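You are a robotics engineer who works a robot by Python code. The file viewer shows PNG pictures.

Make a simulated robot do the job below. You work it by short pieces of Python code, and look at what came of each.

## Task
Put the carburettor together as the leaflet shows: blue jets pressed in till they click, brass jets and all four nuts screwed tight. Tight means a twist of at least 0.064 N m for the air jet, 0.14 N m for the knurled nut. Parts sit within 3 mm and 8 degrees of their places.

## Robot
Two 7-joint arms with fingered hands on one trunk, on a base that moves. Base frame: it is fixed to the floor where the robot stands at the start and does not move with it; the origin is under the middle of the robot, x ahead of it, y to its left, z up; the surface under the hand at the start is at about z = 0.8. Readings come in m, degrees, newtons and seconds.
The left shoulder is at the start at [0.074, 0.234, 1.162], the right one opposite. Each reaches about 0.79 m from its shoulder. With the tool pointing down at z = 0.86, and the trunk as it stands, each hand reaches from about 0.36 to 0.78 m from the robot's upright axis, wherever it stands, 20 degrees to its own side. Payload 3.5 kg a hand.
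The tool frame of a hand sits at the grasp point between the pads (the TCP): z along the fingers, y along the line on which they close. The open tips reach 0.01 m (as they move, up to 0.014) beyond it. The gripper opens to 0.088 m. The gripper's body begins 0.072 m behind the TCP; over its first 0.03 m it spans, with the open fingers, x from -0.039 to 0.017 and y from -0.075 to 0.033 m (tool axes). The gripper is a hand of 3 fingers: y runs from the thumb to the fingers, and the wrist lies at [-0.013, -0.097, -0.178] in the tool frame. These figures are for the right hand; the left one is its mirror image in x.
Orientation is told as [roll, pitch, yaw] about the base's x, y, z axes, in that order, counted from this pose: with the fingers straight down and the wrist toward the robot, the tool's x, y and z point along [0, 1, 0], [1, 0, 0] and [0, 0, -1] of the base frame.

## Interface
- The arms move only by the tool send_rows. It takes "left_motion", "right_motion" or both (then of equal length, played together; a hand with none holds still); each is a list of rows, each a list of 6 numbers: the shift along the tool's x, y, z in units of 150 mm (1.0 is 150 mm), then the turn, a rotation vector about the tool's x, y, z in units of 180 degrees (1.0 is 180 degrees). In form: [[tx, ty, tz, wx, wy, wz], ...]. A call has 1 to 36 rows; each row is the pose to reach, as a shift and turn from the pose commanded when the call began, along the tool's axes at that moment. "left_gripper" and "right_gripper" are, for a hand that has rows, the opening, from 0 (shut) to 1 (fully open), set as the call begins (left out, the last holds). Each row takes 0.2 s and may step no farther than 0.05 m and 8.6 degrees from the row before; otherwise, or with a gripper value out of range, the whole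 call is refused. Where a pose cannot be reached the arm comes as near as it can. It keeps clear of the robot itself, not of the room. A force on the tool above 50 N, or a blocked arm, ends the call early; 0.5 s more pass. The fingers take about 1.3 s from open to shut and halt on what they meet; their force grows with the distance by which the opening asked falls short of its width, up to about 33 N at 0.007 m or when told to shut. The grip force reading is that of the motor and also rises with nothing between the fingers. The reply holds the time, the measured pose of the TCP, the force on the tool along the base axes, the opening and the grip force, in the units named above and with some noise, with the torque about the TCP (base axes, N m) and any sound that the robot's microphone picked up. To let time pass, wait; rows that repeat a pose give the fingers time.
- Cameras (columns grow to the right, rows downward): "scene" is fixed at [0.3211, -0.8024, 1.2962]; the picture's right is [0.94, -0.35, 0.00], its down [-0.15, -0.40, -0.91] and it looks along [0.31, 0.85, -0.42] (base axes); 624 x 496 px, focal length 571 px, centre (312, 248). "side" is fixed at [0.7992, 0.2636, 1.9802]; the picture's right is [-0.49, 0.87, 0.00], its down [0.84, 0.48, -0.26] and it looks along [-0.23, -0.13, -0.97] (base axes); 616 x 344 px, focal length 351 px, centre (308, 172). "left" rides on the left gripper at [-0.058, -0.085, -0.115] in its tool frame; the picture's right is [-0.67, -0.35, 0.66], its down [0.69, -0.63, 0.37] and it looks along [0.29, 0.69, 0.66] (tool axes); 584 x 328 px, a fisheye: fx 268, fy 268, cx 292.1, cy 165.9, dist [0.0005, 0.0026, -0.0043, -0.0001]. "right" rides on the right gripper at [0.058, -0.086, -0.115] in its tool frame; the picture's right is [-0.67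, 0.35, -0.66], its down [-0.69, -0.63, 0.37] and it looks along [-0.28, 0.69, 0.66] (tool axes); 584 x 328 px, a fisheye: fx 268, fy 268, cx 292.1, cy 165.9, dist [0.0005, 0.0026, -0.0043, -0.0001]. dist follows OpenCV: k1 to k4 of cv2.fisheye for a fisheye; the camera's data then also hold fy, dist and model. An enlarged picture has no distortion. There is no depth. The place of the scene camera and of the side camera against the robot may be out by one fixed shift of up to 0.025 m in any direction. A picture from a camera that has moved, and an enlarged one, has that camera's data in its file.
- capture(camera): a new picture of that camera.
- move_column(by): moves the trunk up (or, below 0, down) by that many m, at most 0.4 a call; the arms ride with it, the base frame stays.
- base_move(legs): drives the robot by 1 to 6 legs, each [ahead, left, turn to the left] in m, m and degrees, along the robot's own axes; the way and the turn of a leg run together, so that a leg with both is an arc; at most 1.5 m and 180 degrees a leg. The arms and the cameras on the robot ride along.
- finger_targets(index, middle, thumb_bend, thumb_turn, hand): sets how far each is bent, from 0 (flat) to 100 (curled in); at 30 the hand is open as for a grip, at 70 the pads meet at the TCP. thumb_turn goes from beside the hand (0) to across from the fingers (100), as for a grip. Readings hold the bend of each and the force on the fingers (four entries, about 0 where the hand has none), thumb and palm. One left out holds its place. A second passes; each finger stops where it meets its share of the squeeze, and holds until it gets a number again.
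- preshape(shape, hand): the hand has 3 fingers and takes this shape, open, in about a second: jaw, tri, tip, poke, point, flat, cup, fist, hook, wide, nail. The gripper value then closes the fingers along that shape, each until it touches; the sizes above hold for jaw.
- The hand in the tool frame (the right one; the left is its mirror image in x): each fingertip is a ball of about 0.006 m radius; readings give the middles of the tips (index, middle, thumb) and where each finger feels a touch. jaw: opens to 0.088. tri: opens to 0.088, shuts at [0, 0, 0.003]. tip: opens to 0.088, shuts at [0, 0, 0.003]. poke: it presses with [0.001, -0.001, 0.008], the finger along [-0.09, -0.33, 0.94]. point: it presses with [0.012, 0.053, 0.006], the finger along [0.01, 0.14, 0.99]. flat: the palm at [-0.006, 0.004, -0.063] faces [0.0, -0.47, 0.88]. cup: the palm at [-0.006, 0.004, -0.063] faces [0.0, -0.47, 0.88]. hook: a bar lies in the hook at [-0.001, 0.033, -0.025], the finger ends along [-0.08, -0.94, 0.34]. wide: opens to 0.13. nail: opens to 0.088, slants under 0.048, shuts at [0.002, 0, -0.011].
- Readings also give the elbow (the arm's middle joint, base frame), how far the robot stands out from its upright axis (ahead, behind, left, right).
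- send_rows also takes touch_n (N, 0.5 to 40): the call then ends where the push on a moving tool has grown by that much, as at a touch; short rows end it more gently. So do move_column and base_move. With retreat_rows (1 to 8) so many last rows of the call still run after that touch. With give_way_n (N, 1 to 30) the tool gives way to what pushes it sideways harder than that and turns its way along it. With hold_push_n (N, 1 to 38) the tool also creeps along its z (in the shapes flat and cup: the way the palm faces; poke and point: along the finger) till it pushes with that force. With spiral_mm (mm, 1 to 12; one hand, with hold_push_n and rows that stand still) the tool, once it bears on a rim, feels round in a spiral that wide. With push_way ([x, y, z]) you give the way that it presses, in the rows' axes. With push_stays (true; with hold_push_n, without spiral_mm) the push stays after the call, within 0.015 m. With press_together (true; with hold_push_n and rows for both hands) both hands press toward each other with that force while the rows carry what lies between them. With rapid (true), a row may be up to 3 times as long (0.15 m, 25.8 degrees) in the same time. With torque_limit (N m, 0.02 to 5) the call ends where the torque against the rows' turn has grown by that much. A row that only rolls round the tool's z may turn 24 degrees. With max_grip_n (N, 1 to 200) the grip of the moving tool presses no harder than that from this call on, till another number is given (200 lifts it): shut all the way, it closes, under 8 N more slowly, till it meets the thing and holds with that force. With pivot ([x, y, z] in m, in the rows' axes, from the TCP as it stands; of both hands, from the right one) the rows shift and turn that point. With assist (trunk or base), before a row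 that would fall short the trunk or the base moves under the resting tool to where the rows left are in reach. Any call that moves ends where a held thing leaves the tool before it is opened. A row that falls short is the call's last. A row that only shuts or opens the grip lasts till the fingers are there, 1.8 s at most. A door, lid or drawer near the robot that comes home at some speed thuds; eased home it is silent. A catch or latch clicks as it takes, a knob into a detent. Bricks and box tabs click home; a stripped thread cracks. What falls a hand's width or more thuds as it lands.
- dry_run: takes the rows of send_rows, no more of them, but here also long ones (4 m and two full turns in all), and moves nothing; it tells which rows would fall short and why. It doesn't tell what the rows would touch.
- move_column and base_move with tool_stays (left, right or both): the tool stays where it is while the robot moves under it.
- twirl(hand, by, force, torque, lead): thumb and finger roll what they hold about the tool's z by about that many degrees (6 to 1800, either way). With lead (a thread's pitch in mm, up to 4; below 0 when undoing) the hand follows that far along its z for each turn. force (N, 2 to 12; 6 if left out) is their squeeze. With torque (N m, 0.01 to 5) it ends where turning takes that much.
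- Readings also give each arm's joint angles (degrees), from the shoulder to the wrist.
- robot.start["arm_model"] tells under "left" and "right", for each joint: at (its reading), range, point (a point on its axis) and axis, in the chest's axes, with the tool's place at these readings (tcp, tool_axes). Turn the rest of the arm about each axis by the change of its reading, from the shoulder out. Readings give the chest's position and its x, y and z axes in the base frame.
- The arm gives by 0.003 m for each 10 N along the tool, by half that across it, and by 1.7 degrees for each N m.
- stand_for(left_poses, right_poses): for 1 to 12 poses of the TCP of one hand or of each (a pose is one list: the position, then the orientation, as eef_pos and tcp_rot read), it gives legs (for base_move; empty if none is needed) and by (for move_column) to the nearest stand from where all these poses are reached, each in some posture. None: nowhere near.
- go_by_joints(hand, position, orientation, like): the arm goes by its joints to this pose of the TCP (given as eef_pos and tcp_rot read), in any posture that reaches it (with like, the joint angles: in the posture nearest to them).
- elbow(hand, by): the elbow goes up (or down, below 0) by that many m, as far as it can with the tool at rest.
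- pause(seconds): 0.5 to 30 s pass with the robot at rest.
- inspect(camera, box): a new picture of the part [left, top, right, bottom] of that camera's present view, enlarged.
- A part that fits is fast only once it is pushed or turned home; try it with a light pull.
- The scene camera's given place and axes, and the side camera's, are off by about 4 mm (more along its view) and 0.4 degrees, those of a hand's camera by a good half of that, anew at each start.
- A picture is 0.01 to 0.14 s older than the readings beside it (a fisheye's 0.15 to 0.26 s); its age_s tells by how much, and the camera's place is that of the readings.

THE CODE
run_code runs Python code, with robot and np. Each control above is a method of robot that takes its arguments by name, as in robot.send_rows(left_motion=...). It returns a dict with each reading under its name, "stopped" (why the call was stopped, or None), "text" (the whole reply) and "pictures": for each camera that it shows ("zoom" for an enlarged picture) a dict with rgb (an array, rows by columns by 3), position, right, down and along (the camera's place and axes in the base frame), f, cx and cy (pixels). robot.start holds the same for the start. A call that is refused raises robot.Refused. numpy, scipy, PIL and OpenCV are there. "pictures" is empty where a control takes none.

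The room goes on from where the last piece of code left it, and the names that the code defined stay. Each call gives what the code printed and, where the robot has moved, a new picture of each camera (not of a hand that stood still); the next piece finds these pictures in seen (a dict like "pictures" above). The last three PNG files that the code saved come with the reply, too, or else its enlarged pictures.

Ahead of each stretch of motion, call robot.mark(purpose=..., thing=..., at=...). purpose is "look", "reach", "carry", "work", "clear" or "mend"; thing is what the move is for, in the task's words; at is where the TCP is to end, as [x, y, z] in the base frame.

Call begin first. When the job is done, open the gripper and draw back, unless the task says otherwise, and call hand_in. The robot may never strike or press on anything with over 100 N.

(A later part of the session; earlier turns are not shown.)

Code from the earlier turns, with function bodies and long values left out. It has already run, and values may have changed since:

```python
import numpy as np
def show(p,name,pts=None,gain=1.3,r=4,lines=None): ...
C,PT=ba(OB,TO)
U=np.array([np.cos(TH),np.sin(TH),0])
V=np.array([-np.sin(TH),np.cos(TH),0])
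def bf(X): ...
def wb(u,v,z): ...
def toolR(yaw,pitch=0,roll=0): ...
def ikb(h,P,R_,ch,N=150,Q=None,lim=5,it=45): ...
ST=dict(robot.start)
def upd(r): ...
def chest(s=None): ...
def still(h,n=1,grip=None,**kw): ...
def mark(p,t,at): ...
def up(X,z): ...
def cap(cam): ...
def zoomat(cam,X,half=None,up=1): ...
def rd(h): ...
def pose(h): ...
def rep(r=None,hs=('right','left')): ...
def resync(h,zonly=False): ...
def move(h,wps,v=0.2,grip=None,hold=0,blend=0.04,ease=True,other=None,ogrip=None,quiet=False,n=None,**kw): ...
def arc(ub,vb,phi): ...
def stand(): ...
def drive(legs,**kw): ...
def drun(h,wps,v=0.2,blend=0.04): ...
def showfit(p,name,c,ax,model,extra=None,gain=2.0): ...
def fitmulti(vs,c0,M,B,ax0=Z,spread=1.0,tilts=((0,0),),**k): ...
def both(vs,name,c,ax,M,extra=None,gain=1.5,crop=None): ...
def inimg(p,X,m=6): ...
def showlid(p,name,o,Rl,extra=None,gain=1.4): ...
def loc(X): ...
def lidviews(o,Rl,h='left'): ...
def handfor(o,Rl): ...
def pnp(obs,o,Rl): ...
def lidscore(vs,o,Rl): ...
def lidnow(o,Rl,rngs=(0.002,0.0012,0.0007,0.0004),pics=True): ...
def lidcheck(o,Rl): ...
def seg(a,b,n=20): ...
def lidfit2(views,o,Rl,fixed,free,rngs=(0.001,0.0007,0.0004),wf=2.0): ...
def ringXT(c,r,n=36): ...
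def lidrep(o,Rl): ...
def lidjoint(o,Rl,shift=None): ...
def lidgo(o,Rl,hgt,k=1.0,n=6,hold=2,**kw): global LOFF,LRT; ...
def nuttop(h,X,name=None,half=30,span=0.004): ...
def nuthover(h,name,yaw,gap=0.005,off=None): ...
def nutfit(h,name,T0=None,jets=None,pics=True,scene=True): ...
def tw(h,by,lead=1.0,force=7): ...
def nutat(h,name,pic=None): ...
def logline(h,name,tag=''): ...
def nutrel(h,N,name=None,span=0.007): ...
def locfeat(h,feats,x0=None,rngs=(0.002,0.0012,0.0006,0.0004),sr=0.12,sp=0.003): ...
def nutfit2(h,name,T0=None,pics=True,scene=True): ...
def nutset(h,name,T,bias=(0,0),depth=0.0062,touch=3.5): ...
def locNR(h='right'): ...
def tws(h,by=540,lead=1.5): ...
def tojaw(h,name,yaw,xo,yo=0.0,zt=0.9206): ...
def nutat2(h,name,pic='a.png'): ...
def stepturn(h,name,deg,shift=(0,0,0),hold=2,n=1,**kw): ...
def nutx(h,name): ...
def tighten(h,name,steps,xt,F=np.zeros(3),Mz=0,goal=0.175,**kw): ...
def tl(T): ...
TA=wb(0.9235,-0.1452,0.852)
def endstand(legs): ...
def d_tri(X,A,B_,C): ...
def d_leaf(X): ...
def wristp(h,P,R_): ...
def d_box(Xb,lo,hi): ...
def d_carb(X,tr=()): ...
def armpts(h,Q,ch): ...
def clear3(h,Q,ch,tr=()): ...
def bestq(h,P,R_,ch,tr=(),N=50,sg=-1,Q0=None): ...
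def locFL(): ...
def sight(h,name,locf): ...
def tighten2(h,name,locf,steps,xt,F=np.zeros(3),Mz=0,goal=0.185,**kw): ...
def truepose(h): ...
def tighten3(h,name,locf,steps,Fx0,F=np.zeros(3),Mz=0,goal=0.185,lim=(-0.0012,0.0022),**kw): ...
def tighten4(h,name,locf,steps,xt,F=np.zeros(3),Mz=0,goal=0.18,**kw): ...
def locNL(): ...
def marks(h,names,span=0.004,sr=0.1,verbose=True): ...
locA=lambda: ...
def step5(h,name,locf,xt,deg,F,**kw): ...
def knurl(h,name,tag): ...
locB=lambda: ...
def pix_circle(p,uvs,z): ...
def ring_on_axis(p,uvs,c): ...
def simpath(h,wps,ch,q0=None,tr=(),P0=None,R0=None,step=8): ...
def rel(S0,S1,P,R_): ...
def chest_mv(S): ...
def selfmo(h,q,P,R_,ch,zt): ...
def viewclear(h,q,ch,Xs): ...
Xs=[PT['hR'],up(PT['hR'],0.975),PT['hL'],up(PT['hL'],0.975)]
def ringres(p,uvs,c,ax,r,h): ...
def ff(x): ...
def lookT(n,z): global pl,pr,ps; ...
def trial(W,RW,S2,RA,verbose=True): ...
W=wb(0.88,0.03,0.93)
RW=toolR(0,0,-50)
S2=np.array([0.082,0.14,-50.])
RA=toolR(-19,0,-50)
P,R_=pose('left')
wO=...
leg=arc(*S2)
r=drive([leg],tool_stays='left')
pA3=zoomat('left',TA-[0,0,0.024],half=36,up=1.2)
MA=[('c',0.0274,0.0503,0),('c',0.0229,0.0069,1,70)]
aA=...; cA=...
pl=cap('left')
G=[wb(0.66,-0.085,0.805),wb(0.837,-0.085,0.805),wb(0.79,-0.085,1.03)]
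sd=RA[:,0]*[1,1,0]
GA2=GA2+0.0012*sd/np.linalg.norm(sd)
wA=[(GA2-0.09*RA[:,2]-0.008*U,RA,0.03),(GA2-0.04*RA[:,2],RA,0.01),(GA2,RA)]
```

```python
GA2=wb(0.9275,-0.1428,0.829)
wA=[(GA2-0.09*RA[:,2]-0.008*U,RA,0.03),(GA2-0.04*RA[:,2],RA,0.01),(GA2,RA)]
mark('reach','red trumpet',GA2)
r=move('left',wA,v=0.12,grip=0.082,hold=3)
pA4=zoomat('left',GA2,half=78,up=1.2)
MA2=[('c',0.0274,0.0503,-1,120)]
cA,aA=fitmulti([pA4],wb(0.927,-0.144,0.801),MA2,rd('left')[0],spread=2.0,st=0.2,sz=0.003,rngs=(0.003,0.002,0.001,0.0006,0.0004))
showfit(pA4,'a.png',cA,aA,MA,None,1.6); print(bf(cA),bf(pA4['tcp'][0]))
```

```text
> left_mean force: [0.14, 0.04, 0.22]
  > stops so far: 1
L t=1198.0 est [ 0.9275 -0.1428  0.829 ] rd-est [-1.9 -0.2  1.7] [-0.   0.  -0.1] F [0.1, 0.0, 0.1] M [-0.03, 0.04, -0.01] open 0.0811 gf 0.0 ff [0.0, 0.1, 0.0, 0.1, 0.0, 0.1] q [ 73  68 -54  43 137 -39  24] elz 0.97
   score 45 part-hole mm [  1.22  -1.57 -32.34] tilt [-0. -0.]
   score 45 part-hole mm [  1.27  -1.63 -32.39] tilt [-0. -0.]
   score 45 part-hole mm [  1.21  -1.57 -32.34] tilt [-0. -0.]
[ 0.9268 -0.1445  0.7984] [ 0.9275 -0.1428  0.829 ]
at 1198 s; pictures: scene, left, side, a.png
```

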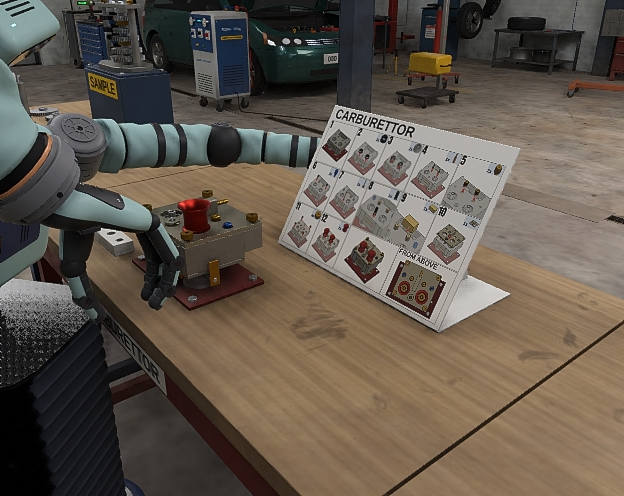

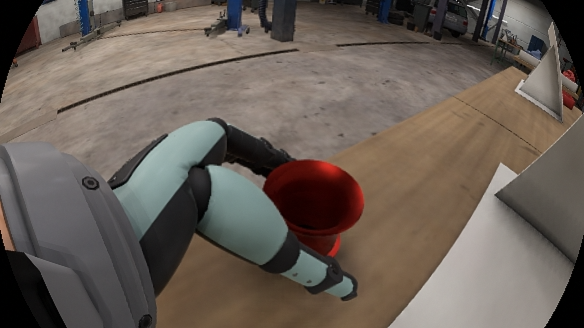

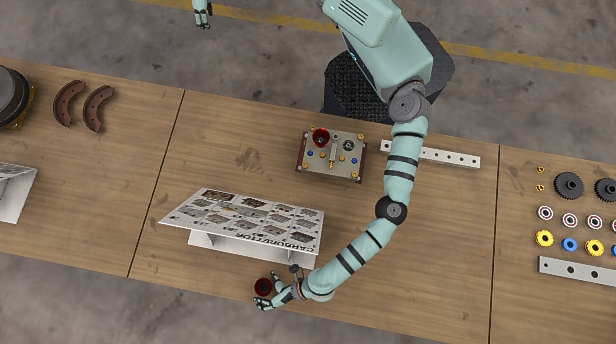

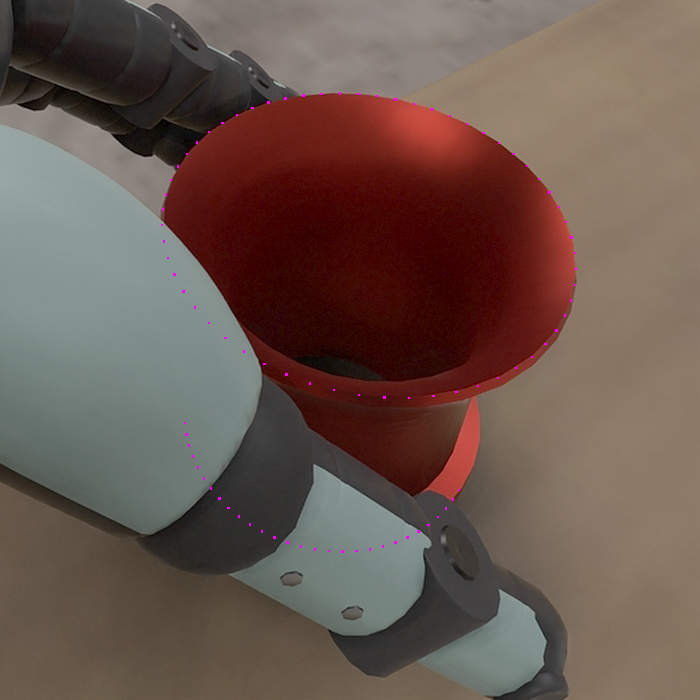

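```python
r=still('left',1,grip=0,max_grip_n=7)
print(ST['left_touch'],ST['left_fingertips'])
P,R_=pose('left')
W2=wb(0.84,0.08,0.96); RW2=toolR(-8,0,-50)
wR=[(P+[0,0,0.02]+0.003*U,R_,0.012),(wb(0.935,-0.06,0.885),R_,0.04),(wb(0.90,0.04,0.93),toolR(-12,0,-50),0.04),(W2,RW2)]
q0=simpath('left',wR,chest(),tr=('boreR',))
S2r=stand(); ch2=chest()
def chest_m2(S): return rel(S2r,S,*ch2)
for S3 in[(-0.04,0.22,-20),(-0.04,0.2,-15),(-0.07,0.22,-20),(0.0,0.25,-20),(-0.04,0.28,-28)]:
  S3=np.array(S3); print(S3)
  for Wt,Rt in[(W2,RW2),(wb(0.72,0.10,1.0),toolR(-10,0,-50))]:
    q=ikb('left',Wt,Rt,ch2,Q=[q0],lim=2)
    if not len(q): print('  no start'); continue
    q=q[0]; ok=True
    for t in np.linspace(0,1,9)[1:]:
        ch=chest_m2(S2r+(S3-S2r)*t); qq=ikb('left',Wt,Rt,ch,Q=[q],lim=2)
        if not len(qq): print('  fail',t); ok=False; break
        q=qq[0]
    if ok:
        print('   after arc',q.round(0))
        for yw in(-12,): simpath('left',[(wb(0.6,0.09,1.0),toolR(yw,0,-50)),(up(PT['hL'],0.99),toolR(yw,0,-50)),(up(PT['hL'],0.933),toolR(yw,0,-50))],ch,q0=q,P0=Wt,R0=Rt,tr=('boreR',))
```

```text
> left_mean force: [0.04, 0.02, 0.01]
  > left_touch: [-, [0.009, 0.0206, 0.0029], [-0.0013, -0.0183, 0.002]]
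  > stops so far: 1
L t=1200.5 est [ 0.9275 -0.1428  0.829 ] rd-est [-2.  -0.   1.9] [-0.   0.  -0.1] F [0.4, 0.4, 1.4] M [0.0, 0.0, 0.04] open 0.0478 gf 7.1 ff [0.0, 3.6, 0.1, 0.0, 3.9, 0.1] q [ 73  68 -54  43 137 -39  24] elz 0.97
[None, [0.009, 0.0206, 0.0029], [-0.0013, -0.0183, 0.002]] [[-0.0057, 0.0395, 0.0042], [0.0091, 0.0247, 0.0029], [-0.0005, -0.0237, 0.002]]
   [ 0.9305 -0.1428  0.849 ] [ 76  67 -54  38 138 -42  24] lf/tb/cb [33. 28. 62.] mg 26.0 el [0.64 0.17 0.98]
   [ 0.935 -0.06   0.885] [ 68  81 -49  50 144 -46  24] lf/tb/cb [44. 50. 73.] mg 20.0 el [0.64 0.25 1.  ]
  unreachable at [0.9  0.04 0.93]
[ -0.04   0.22 -20.  ]
  fail 0.875
  no start
[ -0.04   0.2  -15.  ]
  fail 0.875
  no start
[ -0.07   0.22 -20.  ]
  fail 0.875
  no start
[  0.     0.25 -20.  ]
  fail 1.0
  no start
[ -0.04   0.28 -28.  ]
  fail 1.0
  no start
at 1200 s; pictures: scene, left, side
```

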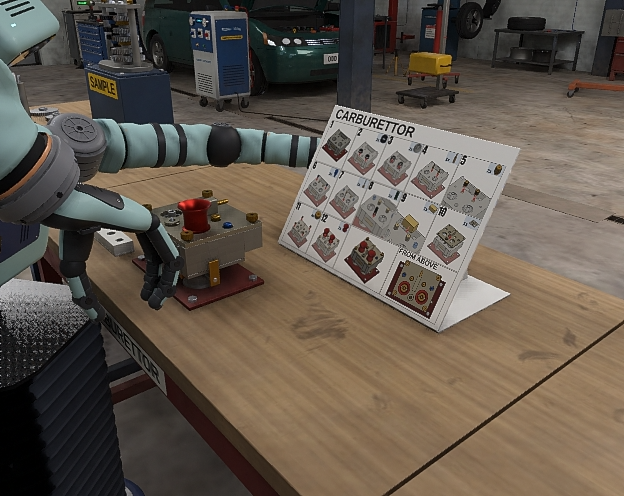

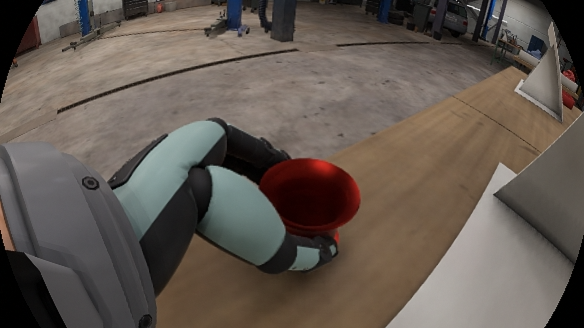

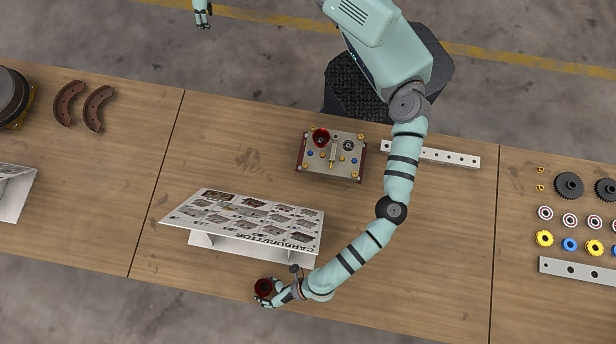

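```python
pA5=zoomat('left',GA2,half=78,up=1.2)
cA,aA=fitmulti([pA5],cA,MA2,pose('left')[0],spread=2.0,st=4,sz=0.002,rngs=(0.003,0.002,0.001,0.0006,0.0004))
showfit(pA5,'a.png',cA,aA,MA,None,1.8)
p=zoomat('side',GA2,half=30); show(p,'b.png',gain=1.8)
print(ST['left_bend'],ST['text'][:900])
```

```text
score 46 part-hole mm [  0.31  -0.91 -29.89] tilt [1.1 0.5]
   score 46 part-hole mm [  0.35  -0.96 -29.93] tilt [1.1 0.5]
   score 46 part-hole mm [  0.38  -0.91 -29.95] tilt [1.1 0.3]
[38.0, 53.0, 54.0, 100.0] time: 1200.5
left_eef_pos: [0.9215, 0.1667, 0.8309]
left_tcp_rot: [-50.0, 0.0, -0.1]
left_contact_force: [0.4, 0.4, 1.4]
left_mean force: [0.04, 0.02, 0.01]
left_moment: [0.0, 0.0, 0.04]
left_opening: 0.0478
left_gripper_force: 7.1
left_shape: jaw
left_bend: [38.0, 53.0, 54.0, 100.0]
left_finger forces: [0.0, 3.6, 0.1, 0.0, 3.9, 0.1]
left_fingertips: [[-0.0057, 0.0395, 0.0042], [0.0091, 0.0247, 0.0029], [-0.0005, -0.0237, 0.002]]
left_touch: [-, [0.009, 0.0206, 0.0029], [-0.0013, -0.0183, 0.002]]
left_joint angles: [73.3, 68.4, -53.6, 42.7, 137.1, -39.0, 23.8]
left_elbow: [0.5444, 0.3857, 0.9748]
right_eef_pos: [0.3157, -0.3762, 1.0489]
right_tcp_rot: [-0.1, 0.1, 19.2]
right_contact_force: [0.1, -0.3, -0.1]
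right_mean force: [-0.03, 0.07, -0.13]
right_moment: [-0.04, -0.03, 0.03]
right_opening: 0.0339
right_gripper_force: 0.0
right_shape: jaw
right_bend: [56.0, 55.0, 53.0, 100.0]
right_f
at 1200 s; pictures: a.png, b.png
```

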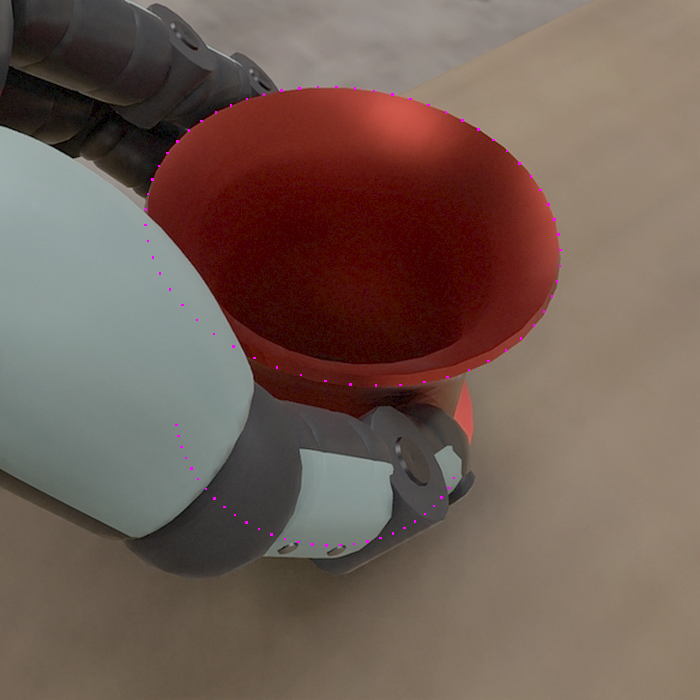

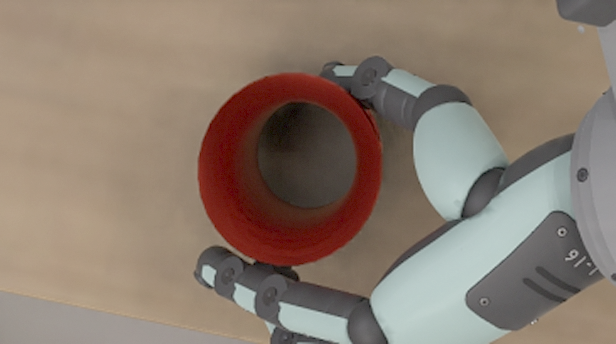

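```python
r=still('left',1,grip=0,max_grip_n=8.5)
print(ST['left_touch'],ST['left_fingertips'],ST['left_bend'])
```

```text
> left_mean force: [-0.05, 0.09, 0.99]
  > left_touch: [-, [0.01, 0.021, 0.003], [0.0003, -0.018, 0.002]]
  > stops so far: 1
L t=1201.2 est [ 0.9275 -0.1428  0.829 ] rd-est [-2.9 -0.7  2.6] [-0.   0.  -0.1] F [0.1, -0.9, 1.0] M [-0.01, 0.0, 0.0] open 0.0469 gf 8.3 ff [0.1, 5.9, 0.0, 0.0, 5.8, 0.0] q [ 73  68 -54  43 137 -39  24] elz 0.97
[None, [0.01, 0.021, 0.003], [0.0003, -0.018, 0.002]] [[-0.006, 0.0358, 0.0054], [0.0098, 0.0251, 0.004], [0.0001, -0.0211, 0.0022]] [40.0, 53.0, 54.0, 100.0]
at 1201 s; pictures: scene, side
```

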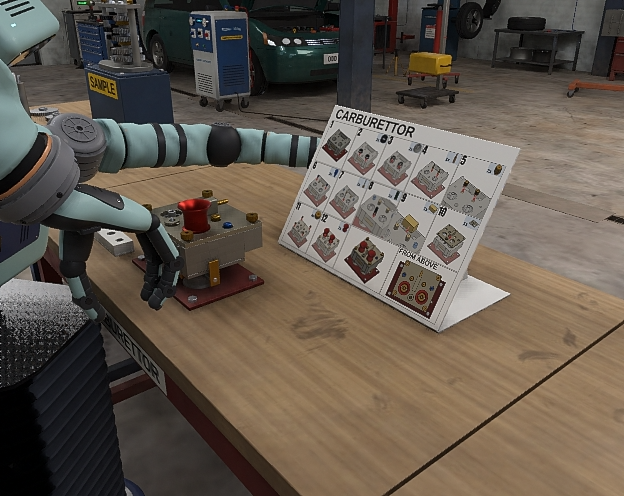

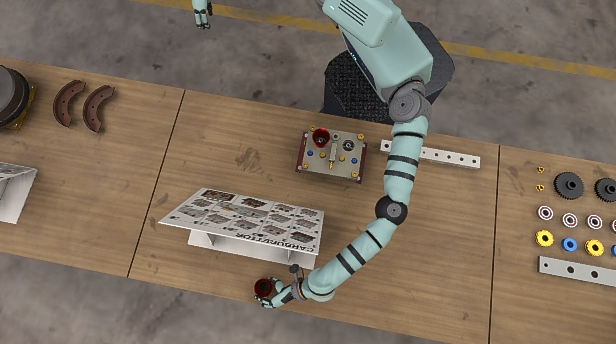

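```python
r=upd(robot.pause(seconds=1.5)); rep(r,('left',))
print(ST['left_touch'],ST['left_fingertips'],ST['left_bend'])
```

```text
> left_mean force: [0.16, -0.38, 0.74]
  > left_touch: [-, [0.0098, 0.0212, 0.0029], [0.0002, -0.0181, 0.0019]]
  > stops so far: 1
L t=1202.7 est [ 0.9275 -0.1428  0.829 ] rd-est [-2.9 -0.5  2.5] [-0.   0.  -0.1] F [-0.9, -0.2, 1.3] M [-0.01, 0.01, 0.01] open 0.0455 gf 8.8 ff [0.0, 5.6, 0.0, 0.1, 5.7, 0.0] q [ 73  68 -54  43 137 -39  24] elz 0.97
[None, [0.0098, 0.0212, 0.0029], [0.0002, -0.0181, 0.0019]] [[-0.006, 0.0358, 0.0054], [0.01, 0.025, 0.0042], [-0.0001, -0.0232, 0.002]] [41.0, 53.0, 55.0, 100.0]
at 1203 s; pictures: scene, side
```

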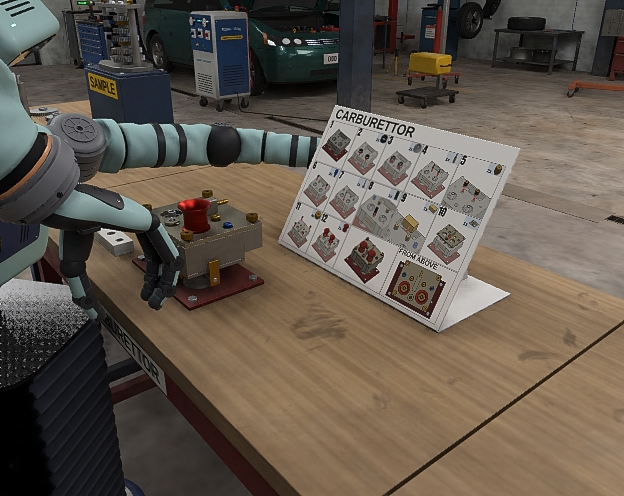

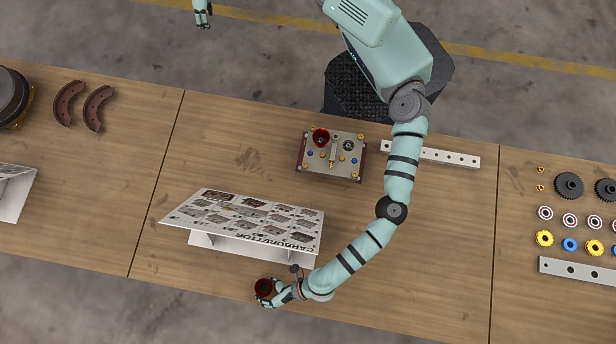

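```python
r=upd(robot.finger_targets(index=58,hand='left')); rep(r,('left',))
print(ST['left_touch'],ST['left_fingertips'],ST['left_bend'])
pA5=zoomat('left',GA2,half=78,up=1.2)
cA,aA=fitmulti([pA5],cA,MA2,pose('left')[0],spread=2.0,st=4,sz=0.002,rngs=(0.003,0.002,0.001,0.0006,0.0004))
showfit(pA5,'a.png',cA,aA,MA,None,1.8)
p=zoomat('side',GA2,half=30); show(p,'b.png',gain=1.8)
```

```text
> left_mean force: [0.09, -0.25, 0.77]
  > left_touch: [[-0.0058, 0.0267, -0.0146], [0.0097, 0.0198, 0.004], [0.0018, -0.0188, 0.0029]]
  > stops so far: 1
L t=1203.6 est [ 0.9275 -0.1428  0.829 ] rd-est [-2.9 -0.5  2.5] [-0.   0.  -0.1] F [0.2, 0.2, 0.7] M [0.01, -0.04, 0.03] open 0.0382 gf 5.9 ff [2.0, 4.1, 0.0, 0.0, 6.3, 0.0] q [ 73  68 -54  43 137 -39  24] elz 0.97
[[-0.0058, 0.0267, -0.0146], [0.0097, 0.0198, 0.004], [0.0018, -0.0188, 0.0029]] [[-0.0044, 0.0301, 0.0056], [0.0089, 0.024, 0.0044], [0.0011, -0.0236, 0.002]] [46.0, 53.0, 54.0, 100.0]
   score 44 part-hole mm [  0.58  -0.75 -30.69] tilt [-0.2  1. ]
   score 44 part-hole mm [  0.48  -0.77 -30.63] tilt [-0.2  1.2]
   score 44 part-hole mm [  0.51  -0.75 -30.66] tilt [-0.2  1.1]
at 1204 s; pictures: scene, left, side, a.png, b.png
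```

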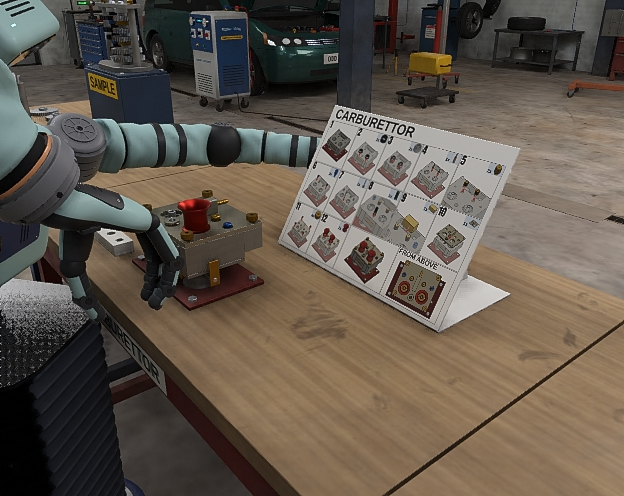

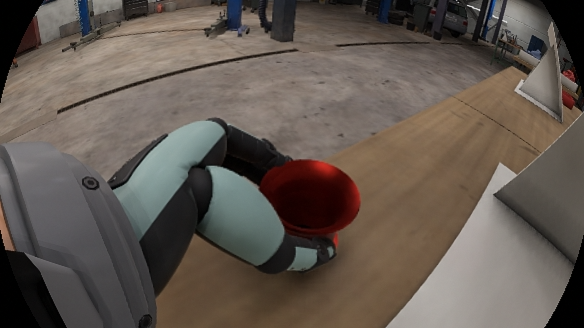

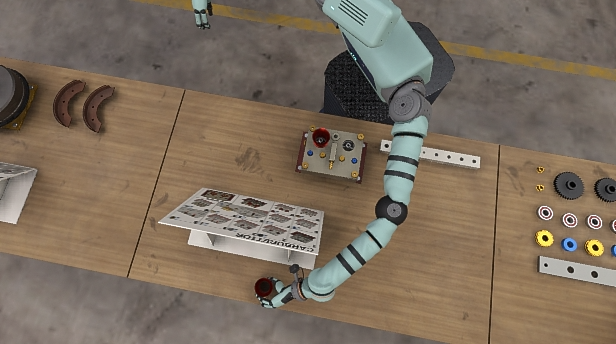

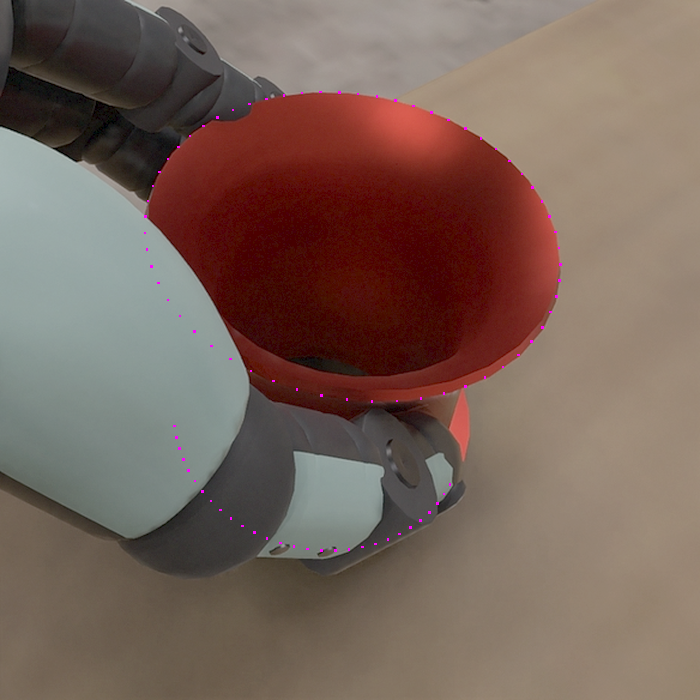

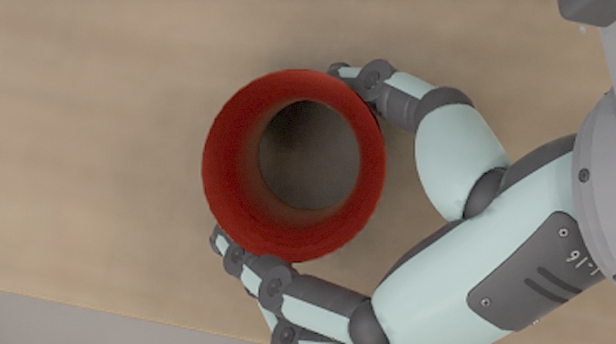

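```python
import io,contextlib
P,R_=pose('left'); res=[]
for Wb,yw in[((0.77,0.07,0.98),10),((0.77,0.07,0.98),0),((0.74,0.07,1.0),20),((0.80,0.07,0.96),10),((0.80,0.07,0.96),20)]:
  W2=wb(*Wb); RW2=toolR(yw,0,-50)
  wR=[(P+[0,0,0.02]+0.003*U,R_,0.012),(wb(0.93,-0.06,0.885),toolR(-14,0,-50),0.04),(wb(0.885,0.045,0.93),toolR(2,0,-50),0.04),(W2,RW2)]
  print(Wb,yw); q0=simpath('left',wR,ch2,tr=('boreR',))
  for S3 in[(-0.04,0.22,-20),(-0.05,0.17,-15)]:
    S3=np.array(S3); q=q0; ok=True
    for t in np.linspace(0,1,9)[1:]:
        ch=chest_m2(S2r+(S3-S2r)*t); qq=ikb('left',W2,RW2,ch,Q=[q],lim=2)
        if not len(qq): print('  fail',t); ok=False; break
        q=qq[0]
    if ok:
        print('   ',S3,'after arc',q.round(0))
        simpath('left',[(up(PT['hL'],0.99),toolR(-15,0,-50)),(up(PT['hL'],0.933),toolR(-15,0,-50))],ch,q0=q,P0=W2,R0=RW2,tr=('boreR',))
```

```text
(0.77, 0.07, 0.98) 10
   [ 0.9305 -0.1428  0.849 ] [ 76  67 -54  38 138 -42  24] lf/tb/cb [33. 28. 62.] mg 26.0 el [0.64 0.17 0.98]
   [ 0.93  -0.06   0.885] [ 67  86 -54  60 138 -35  32] lf/tb/cb [42. 50. 75.] mg 26.0 el [0.64 0.27 1.02]
   [0.885 0.045 0.93 ] [ 61 116 -63  94 108 -13  76] lf/tb/cb [ 40.  87. 105.] mg 28.0 el [0.57 0.36 1.12]
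   [0.77 0.07 0.98] [ 70 138 -67 127  62 -25 140] lf/tb/cb [ 48. 133. 105.] mg 9.0 el [0.48 0.41 1.18]
    [ -0.04   0.22 -20.  ] after arc [ 97.  47. -52.  62.  73. -57. 102.]
   [0.4489 0.0353 0.99  ] [ 92  60 -51 127  75 -75 138] lf/tb/cb [ 57. 152.  66.] mg 17.0 el [0.45 0.47 1.03]
   [0.4489 0.0353 0.933 ] [ 84  58 -54 128  64 -72 138] lf/tb/cb [193. 123.  15.] mg 16.0 el [0.45 0.48 0.99]
    [ -0.05   0.17 -15.  ] after arc [ 98.  43. -52.  55.  79. -54.  92.]
   [0.4489 0.0353 0.99  ] [ 91  62 -50 126  78 -69 129] lf/tb/cb [ 57. 151.  66.] mg 18.0 el [0.41 0.48 1.02]
   [0.4489 0.0353 0.933 ] [ 82  60 -52 128  67 -65 129] lf/tb/cb [193. 122.  15.] mg 16.0 el [0.41 0.48 0.98]
(0.77, 0.07, 0.98) 0
   [ 0.9305 -0.1428  0.849 ] [ 76  67 -54  38 138 -42  24] lf/tb/cb [33. 28. 62.] mg 26.0 el [0.64 0.17 0.98]
   [ 0.93  -0.06   0.885] [ 67  86 -54  60 138 -35  32] lf/tb/cb [42. 50. 75.] mg 26.0 el [0.64 0.27 1.02]
   [0.885 0.045 0.93 ] [ 61 116 -63  94 108 -13  76] lf/tb/cb [ 40.  87. 105.] mg 28.0 el [0.57 0.36 1.12]
   [0.77 0.07 0.98] [ 58 140 -63 121  98  -5  91] lf/tb/cb [ 54. 133. 106.] mg 7.0 el [0.48 0.39 1.2 ]
    [ -0.04   0.22 -20.  ] after arc [ 94.  43. -40.  54.  83. -58.  78.]
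   [0.4489 0.0353 0.99  ] [ 87  55 -44 127  76 -82 136] lf/tb/cb [ 53. 122.  66.] mg 17.0 el [0.45 0.46 0.99]
   [0.4489 0.0353 0.933 ] [ 78  53 -46 128  65 -78 135] lf/tb/cb [193.  90.  15.] mg 16.0 el [0.45 0.47 0.95]
    [ -0.05   0.17 -15.  ] after arc [ 96.  38. -39.  46.  89. -58.  67.]
   [0.4489 0.0353 0.99  ] [ 85  58 -42 126  79 -75 127] lf/tb/cb [ 53. 123.  66.] mg 18.0 el [0.42 0.47 1.  ]
   [0.4489 0.0353 0.933 ] [ 77  56 -45 128  69 -71 126] lf/tb/cb [193.  91.  15.] mg 16.0 el [0.41 0.47 0.95]
(0.74, 0.07, 1.0) 20
   [ 0.9305 -0.1428  0.849 ] [ 76  67 -54  38 138 -42  24] lf/tb/cb [33. 28. 62.] mg 26.0 el [0.64 0.17 0.98]
   [ 0.93  -0.06   0.885] [ 67  86 -54  60 138 -35  32] lf/tb/cb [42. 50. 75.] mg 26.0 el [0.64 0.27 1.02]
   [0.885 0.045 0.93 ] [ 61 116 -63  94 108 -13  76] lf/tb/cb [ 40.  87. 105.] mg 28.0 el [0.57 0.36 1.12]
   [0.74 0.07 1.  ] [ 70 142 -59 136  66 -44 158] lf/tb/cb [ 41. 135. 105.] mg 5.0 el [0.46 0.41 1.19]
    [ -0.04   0.22 -20.  ] after arc [ 94.  47. -47.  75.  63. -75. 127.]
   [0.4489 0.0353 0.99  ] [ 87  56 -44 127  76 -81 136] lf/tb/cb [ 69. 134.  66.] mg 17.0 el [0.45 0.46 1.  ]
   [0.4489 0.0353 0.933 ] [ 79  54 -46 128  65 -78 135] lf/tb/cb [193.  92.  15.] mg 16.0 el [0.45 0.47 0.96]
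    [ -0.05   0.17 -15.  ] after arc [ 95.  45. -47.  71.  65. -71. 119.]
   [0.4489 0.0353 0.99  ] [ 85  58 -43 126  79 -75 127] lf/tb/cb [ 69. 133.  66.] mg 18.0 el [0.42 0.47 1.  ]
   [0.4489 0.0353 0.933 ] [ 77  56 -45 128  69 -71 126] lf/tb/cb [193.  92.  15.] mg 16.0 el [0.41 0.47 0.96]
(0.8, 0.07, 0.96) 10
   [ 0.9305 -0.1428  0.849 ] [ 76  67 -54  38 138 -42  24] lf/tb/cb [33. 28. 62.] mg 26.0 el [0.64 0.17 0.98]
   [ 0.93  -0.06   0.885] [ 67  86 -54  60 138 -35  32] lf/tb/cb [42. 50. 75.] mg 26.0 el [0.64 0.27 1.02]
   [0.885 0.045 0.93 ] [ 61 116 -63  94 108 -13  76] lf/tb/cb [ 40.  87. 105.] mg 28.0 el [0.57 0.36 1.12]
   [0.8  0.07 0.96] [ 70 133 -70 121  58 -23 139] lf/tb/cb [ 54. 130. 105.] mg 14.0 el [0.51 0.4  1.16]
    [ -0.04   0.22 -20.  ] after arc [ 99.  42. -56.  48.  78. -49.  91.]
   [0.4489 0.0353 0.99  ] [ 96  62 -55 127  74 -72 139] lf/tb/cb [ 54. 156.  63.] mg 17.0 el [0.45 0.48 1.04]
   [0.4489 0.0353 0.933 ] [ 87  59 -58 129  63 -69 140] lf/tb/cb [193. 129.  15.] mg 15.0 el [0.45 0.48 1.  ]
    [ -0.05   0.17 -15.  ] after arc [101.  37. -54.  39.  86. -47.  77.]
   [0.4489 0.0353 0.99  ] [ 94  64 -54 127  77 -65 130] lf/tb/cb [ 54. 155.  63.] mg 17.0 el [0.41 0.48 1.04]
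   [0.4489 0.0353 0.933 ] [ 86  62 -56 128  65 -63 131] lf/tb/cb [193. 129.  15.] mg 16.0 el [0.41 0.48 1.  ]
(0.8, 0.07, 0.96) 20
   [ 0.9305 -0.1428  0.849 ] [ 76  67 -54  38 138 -42  24] lf/tb/cb [33. 28. 62.] mg 26.0 el [0.64 0.17 0.98]
   [ 0.93  -0.06   0.885] [ 67  86 -54  60 138 -35  32] lf/tb/cb [42. 50. 75.] mg 26.0 el [0.64 0.27 1.02]
   [0.885 0.045 0.93 ] [ 61 116 -63  94 108 -13  76] lf/tb/cb [ 40.  87. 105.] mg 28.0 el [0.57 0.36 1.12]
   [0.8  0.07 0.96] [ 69 132 -67 125  55 -39 158] lf/tb/cb [ 48. 130. 105.] mg 14.0 el [0.51 0.4  1.16]
    [ -0.04   0.22 -20.  ] after arc [ 99.  42. -57.  54.  64. -56. 113.]
   [0.4489 0.0353 0.99  ] [ 94  60 -53 127  75 -74 138] lf/tb/cb [ 49. 151.  63.] mg 17.0 el [0.45 0.47 1.03]
   [0.4489 0.0353 0.933 ] [ 85  58 -55 128  63 -71 139] lf/tb/cb [193. 129.  15.] mg 16.0 el [0.45 0.48 0.99]
    [ -0.05   0.17 -15.  ] after arc [100.  38. -56.  47.  69. -52. 103.]
   [0.4489 0.0353 0.99  ] [ 92  63 -51 127  77 -67 129] lf/tb/cb [ 49. 151.  63.] mg 17.0 el [0.41 0.48 1.03]
   [0.4489 0.0353 0.933 ] [ 84  61 -54 128  66 -64 130] lf/tb/cb [193. 128.  15.] mg 16.0 el [0.41 0.48 0.99]
at 1204 s; pictures: none, as the robot has not moved
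```

```python
P,R_=pose('left'); W2=wb(0.80,0.078,0.96); RW2=toolR(8,0,-50); S3=np.array([-0.05,0.17,-15.])
wR=[(P+[0,0,0.02]+0.003*U,R_,0.012),(wb(0.93,-0.06,0.885),toolR(-14,0,-50),0.04),(wb(0.89,0.05,0.93),toolR(2,0,-50),0.04),(W2,RW2)]
drun('left',wR,v=0.12)
mark('carry','red trumpet',up(PT['hL'],0.933))
r=move('left',wR,v=0.12,hold=2); print(ST['left_touch'])
print(viewclear('right',ST['right_joint angles'],chest_m2(S3),Xs))
```

```text
16 rows: every row is in reach
leaflet clearance 0.032 at [ 0.927 -0.143  0.829] part 9 wrist-shoulder 0.345 0.573
  > left_mean force: [-0.17, 0.01, -0.49]
  > left_touch: [[-0.0072, 0.0276, -0.0137], [0.0086, 0.021, 0.0048], [0.0007, -0.0174, 0.0024]]
  > stops so far: 1
L t=1208.1 est [0.8   0.078 0.96 ] rd-est [-0.7 -0.9  2.1] [ 0.  -0.1 -0.2] F [0.0, -0.2, -1.0] M [0.01, 0.0, 0.01] open 0.0382 gf 5.5 ff [1.6, 4.3, 0.0, 0.0, 5.7, 0.1] q [ 69 135 -71 120  62 -18 132] elz 1.17
[[-0.0072, 0.0276, -0.0137], [0.0086, 0.021, 0.0048], [0.0007, -0.0174, 0.0024]]
[21.  0. 22. 17.]
at 1208 s; pictures: scene, left, side
```

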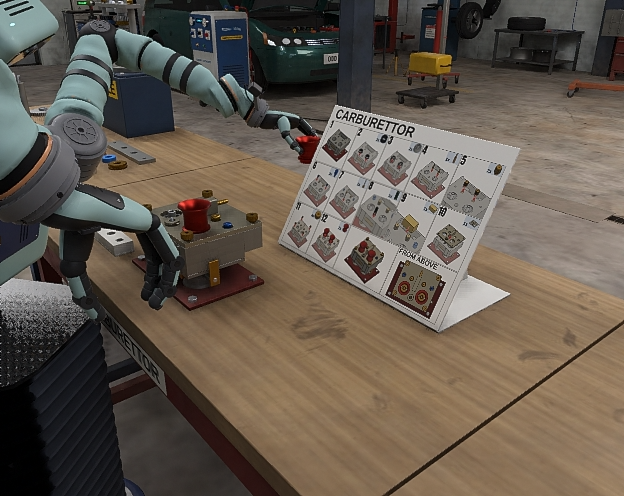

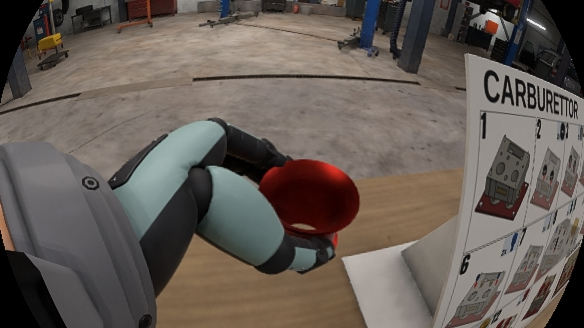

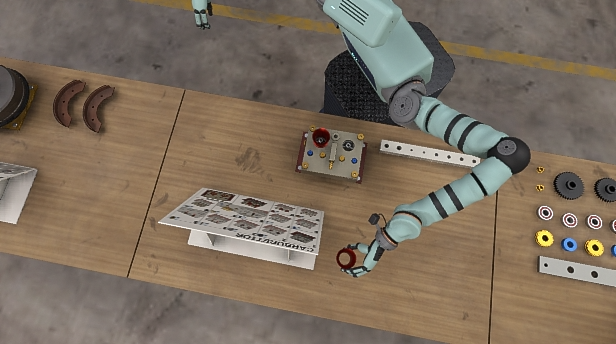

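```python
leg=arc(*S3); print(leg)
r=drive([leg],tool_stays='left'); print(r['stopped'],ST['left_touch'])
RP2=toolR(-13,0,-50); P,R_=pose('left')
wD=[(wb(0.62,0.07,1.0),toolR(-8,0,-50),0.06),(up(PT['hL'],0.995),RP2,0.025),(up(PT['hL'],0.957),RP2)]
simpath('left',wD+[(up(PT['hL'],0.933),RP2)],chest(),tr=('boreR',)); drun('left',wD,v=0.15)
```

```text
[-0.12860262766208233, -0.044741648989058753, 35.126946559138716]
  > left_touch: [[-0.0067, 0.0263, -0.0139], [0.0085, 0.0209, 0.0046], [0.0012, -0.0176, 0.0023]]
  > stops so far: 1
R t=1213.8 est [ 0.3665 -0.2652  1.05  ] rd-est [-0.7 -5.6 -0.1] [-0.1 -0.   0.2] F [0.4, -0.5, -0.4] M [-0.02, -0.02, 0.02] open 0.0339 gf 0.2 ff [0.0, 0.1, 0.0, 0.0, 0.0, 0.0] q [ 90  96 -40  98 148 -96  13] elz 1.1
L t=1213.8 est [0.8   0.078 0.96 ] rd-est [ -2.6 -13.    2.9] [-0.2  0.2 -1.1] F [0.6, -0.6, -0.4] M [0.0, 0.0, -0.03] open 0.0377 gf 5.6 ff [1.4, 4.2, 0.0, 0.1, 5.4, 0.0] q [100  39 -52  41  89 -49  74] elz 1.02
stand [ -0.0493   0.1777 -15.6269]
None [[-0.0067, 0.0263, -0.0139], [0.0085, 0.0209, 0.0046], [0.0012, -0.0176, 0.0023]]
   [0.62 0.07 1.  ] [ 92  63 -51  96  89 -56  99] lf/tb/cb [ 63. 153.  93.] mg 48.0 el [0.42 0.47 1.03]
   [0.4489 0.0353 0.995 ] [ 95  65 -53 128  77 -69 134] lf/tb/cb [114. 164.  71.] mg 16.0 el [0.42 0.48 1.04]
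   [0.4489 0.0353 0.957 ] [ 89  64 -54 130  69 -67 135] lf/tb/cb [206. 153.  39.] mg 14.0 el [0.42 0.48 1.02]
   [0.4489 0.0353 0.933 ] [ 85  63 -55 130  64 -66 136] lf/tb/cb [194. 129.  15.] mg 14.0 el [0.42 0.48 1.  ]
15 rows: every row is in reach
leaflet clearance 0.062 at [0.787 0.077 0.963] part 1 wrist-shoulder 0.3 0.568
at 1214 s; pictures: scene, right, left, side
```

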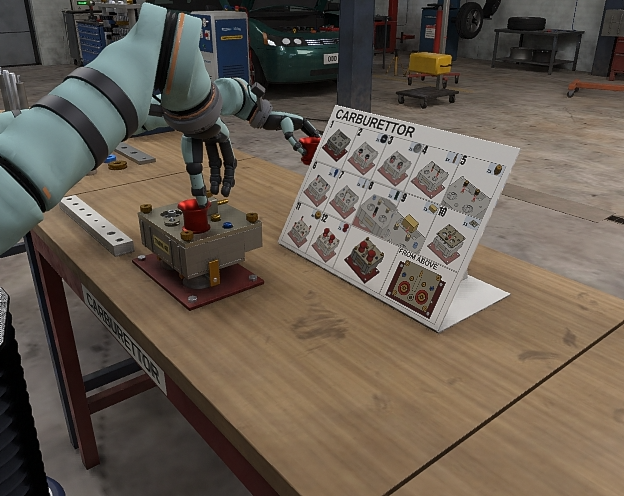

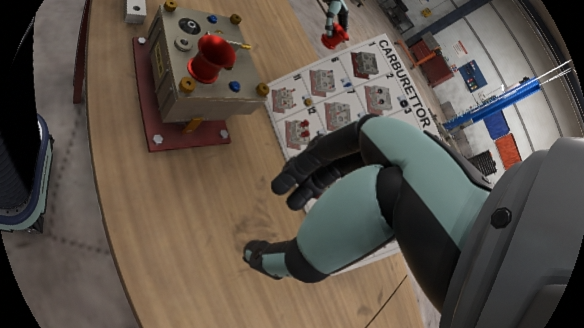

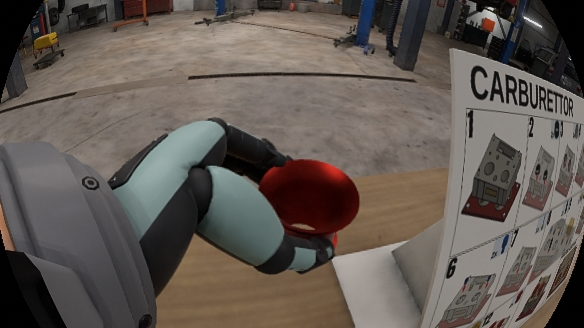

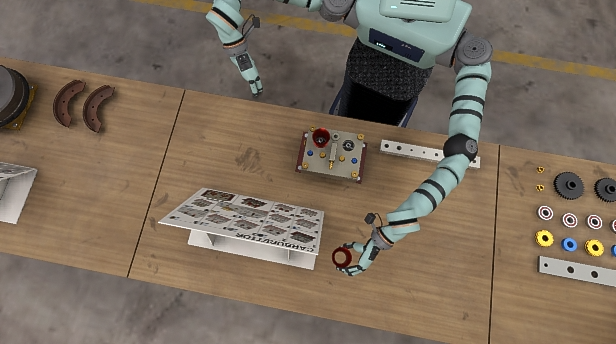

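```python
resync('left'); resync('right')
x=marks('right',['nNL','nNR','bR','nFR','vL'],span=0.006)
P,R_=pose('left')
wD=[(wb(0.62,0.075,1.0),toolR(-8,0,-50),0.06),(up(PT['hL'],0.995),RP2,0.025),(up(PT['hL'],0.957),RP2)]
if np.linalg.norm(x[3:])<0.007:
    r=move('left',wD,v=0.15,hold=4); print(ST['left_touch'])
    ps=zoomat('scene',up(PT['hL'],0.93)); show(ps,'a.png',gain=1.5)
    pr=zoomat('right',up(PT['hL'],0.935),half=36,up=1.2); show(pr,'b.png',gain=1.5)
    pl=zoomat('left',up(PT['hL'],0.935),half=90,up=1.2); show(pl,'c.png',gain=1.5)
```

```text
nNL score 1.66 d [-0.06  0.05] r 3.36 e 0.02 True
    nNR score 1.48 d [0.12 0.34] r 3.38 e 0.03 True
    nFR score 1.39 d [0.55 0.42] r 3.4 e 0.05 True
    vL score 1.76 d [ 0.36 -0.2 ] r 6.36 e 0.06 True
   used ['nNL', 'nNR', 'bR', 'nFR', 'vL']
  locate right dpos(bench) [ 0.29 -0.47 -0.58] drot [ 0.02  0.17 -0.03] res mm 0.49
  > left_mean force: [-0.15, 0.12, -0.25]
  > left_touch: [[-0.0069, 0.0267, -0.0144], [0.0092, 0.0217, 0.0045], [0.002, -0.0186, 0.0025]]
  > stops so far: 1
L t=1218.4 est [0.4489 0.0353 0.957 ] rd-est [-0.5  3.1 -1.7] [-0.1 -0.  -0. ] F [0.0, 0.1, -0.3] M [-0.01, 0.01, -0.03] open 0.0376 gf 5.4 ff [1.3, 4.0, 0.0, 0.1, 5.3, 0.0] q [ 88  64 -53 131  69 -68 135] elz 1.02
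[[-0.0069, 0.0267, -0.0144], [0.0092, 0.0217, 0.0045], [0.002, -0.0186, 0.0025]]
at 1218 s; pictures: scene, left, side, a.png, b.png, c.png
```

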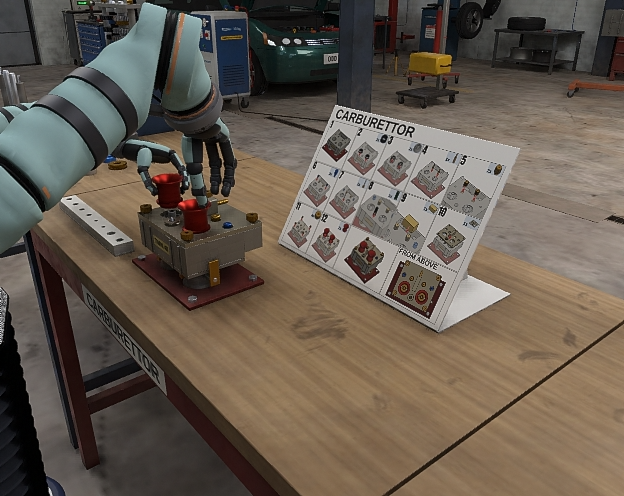

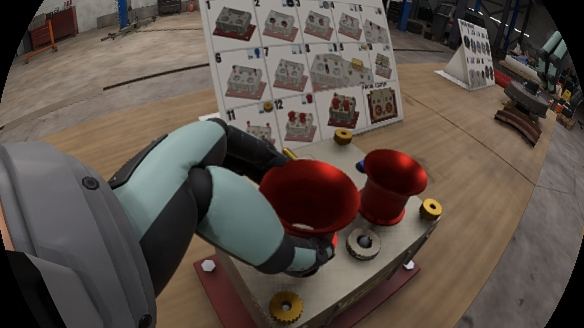

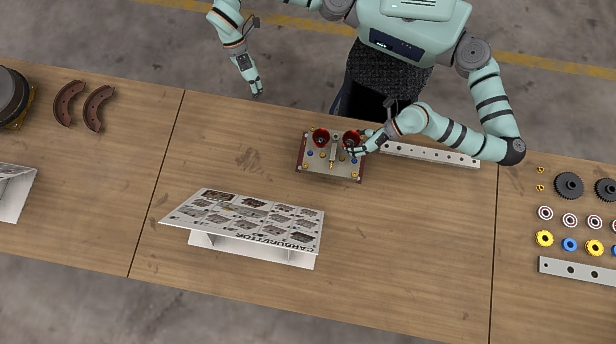

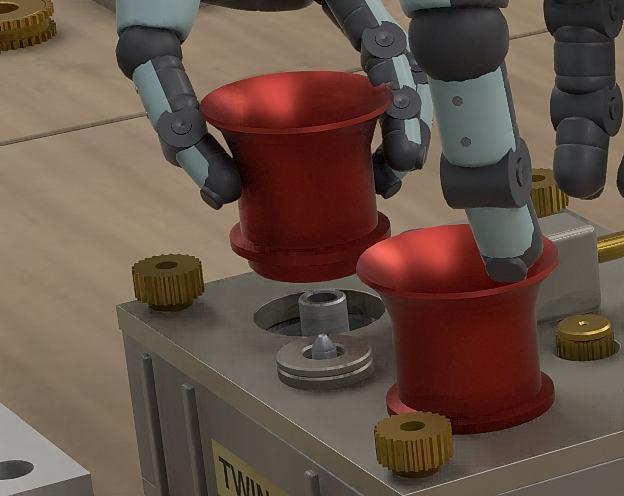

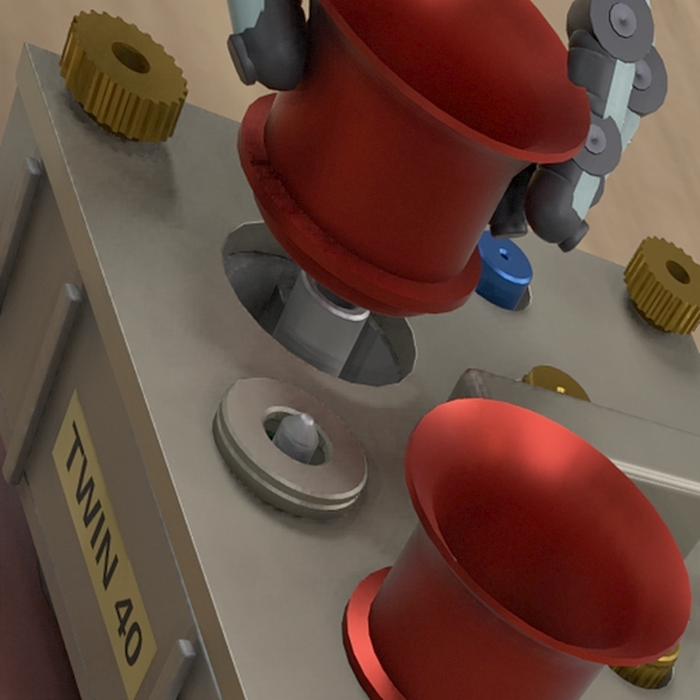

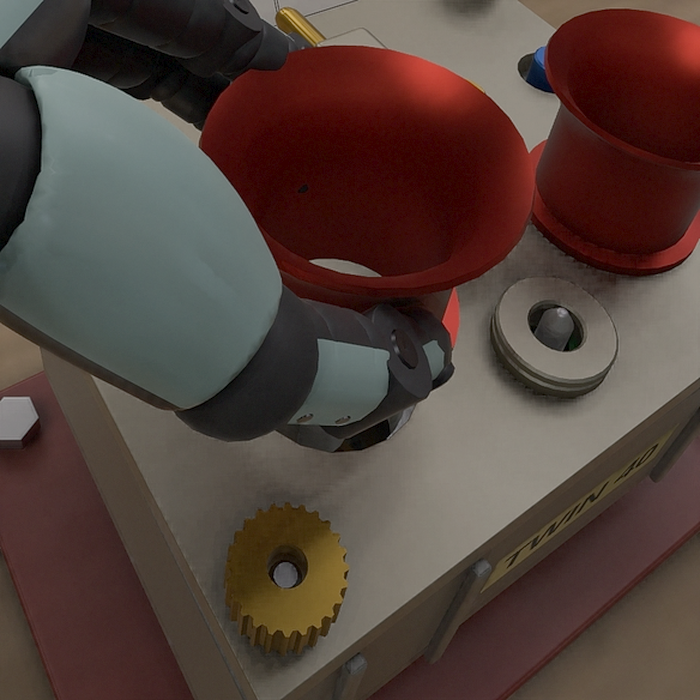

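```python
def lookL(z):
    global ps,pr,pl
    marks('right',['nNL','nNR','bR','nFR'],verbose=False); marks('left',['nNL','nNR','nFR'],verbose=False)
    ps=zoomat('scene',up(PT['hL'],z)); pr=zoomat('right',up(PT['hL'],z+0.005),half=36,up=1.2); pl=zoomat('left',up(PT['hL'],z+0.005),half=90,up=1.2)
lookL(0.94)
ML={0:[('c',0.0178,0,1,45),('c',0.0229,0.0069,1,50),('c',0.0274,0.0503,0)],1:[('c',0.0274,0.0503,0),('c',0.0229,0.0069,1,60)],2:[('c',0.0274,0.0503,-1,110)]}
c2,a2=fitmulti([ps,pr,pl],PT['hL']+[0,0,0.0155]+0.002*V-0.001*U,ML,PT['hL'],spread=1.5,st=3.0,sz=0.002)
both([ps,pr,pl],'a.png',c2,a2,ML,crop=(0.022,0.05))
```

```text
locate right dpos(bench) [-0.17 -0.36 -0.26] drot [0.   0.14 0.01] res mm 0.3
  locate left dpos(bench) [-1.51  2.18 -0.03] drot [-0.    0.06 -0.07] res mm 0.1
   score 142 part-hole mm [ 0.05  1.6  16.15] tilt [-0.5 -0.2]
   score 136 part-hole mm [ 0.08  1.5  16.09] tilt [-0.3 -0.3]
   score 136 part-hole mm [ 0.15  1.49 16.03] tilt [-0.3 -0.4]
at 1218 s; pictures: a.png
```

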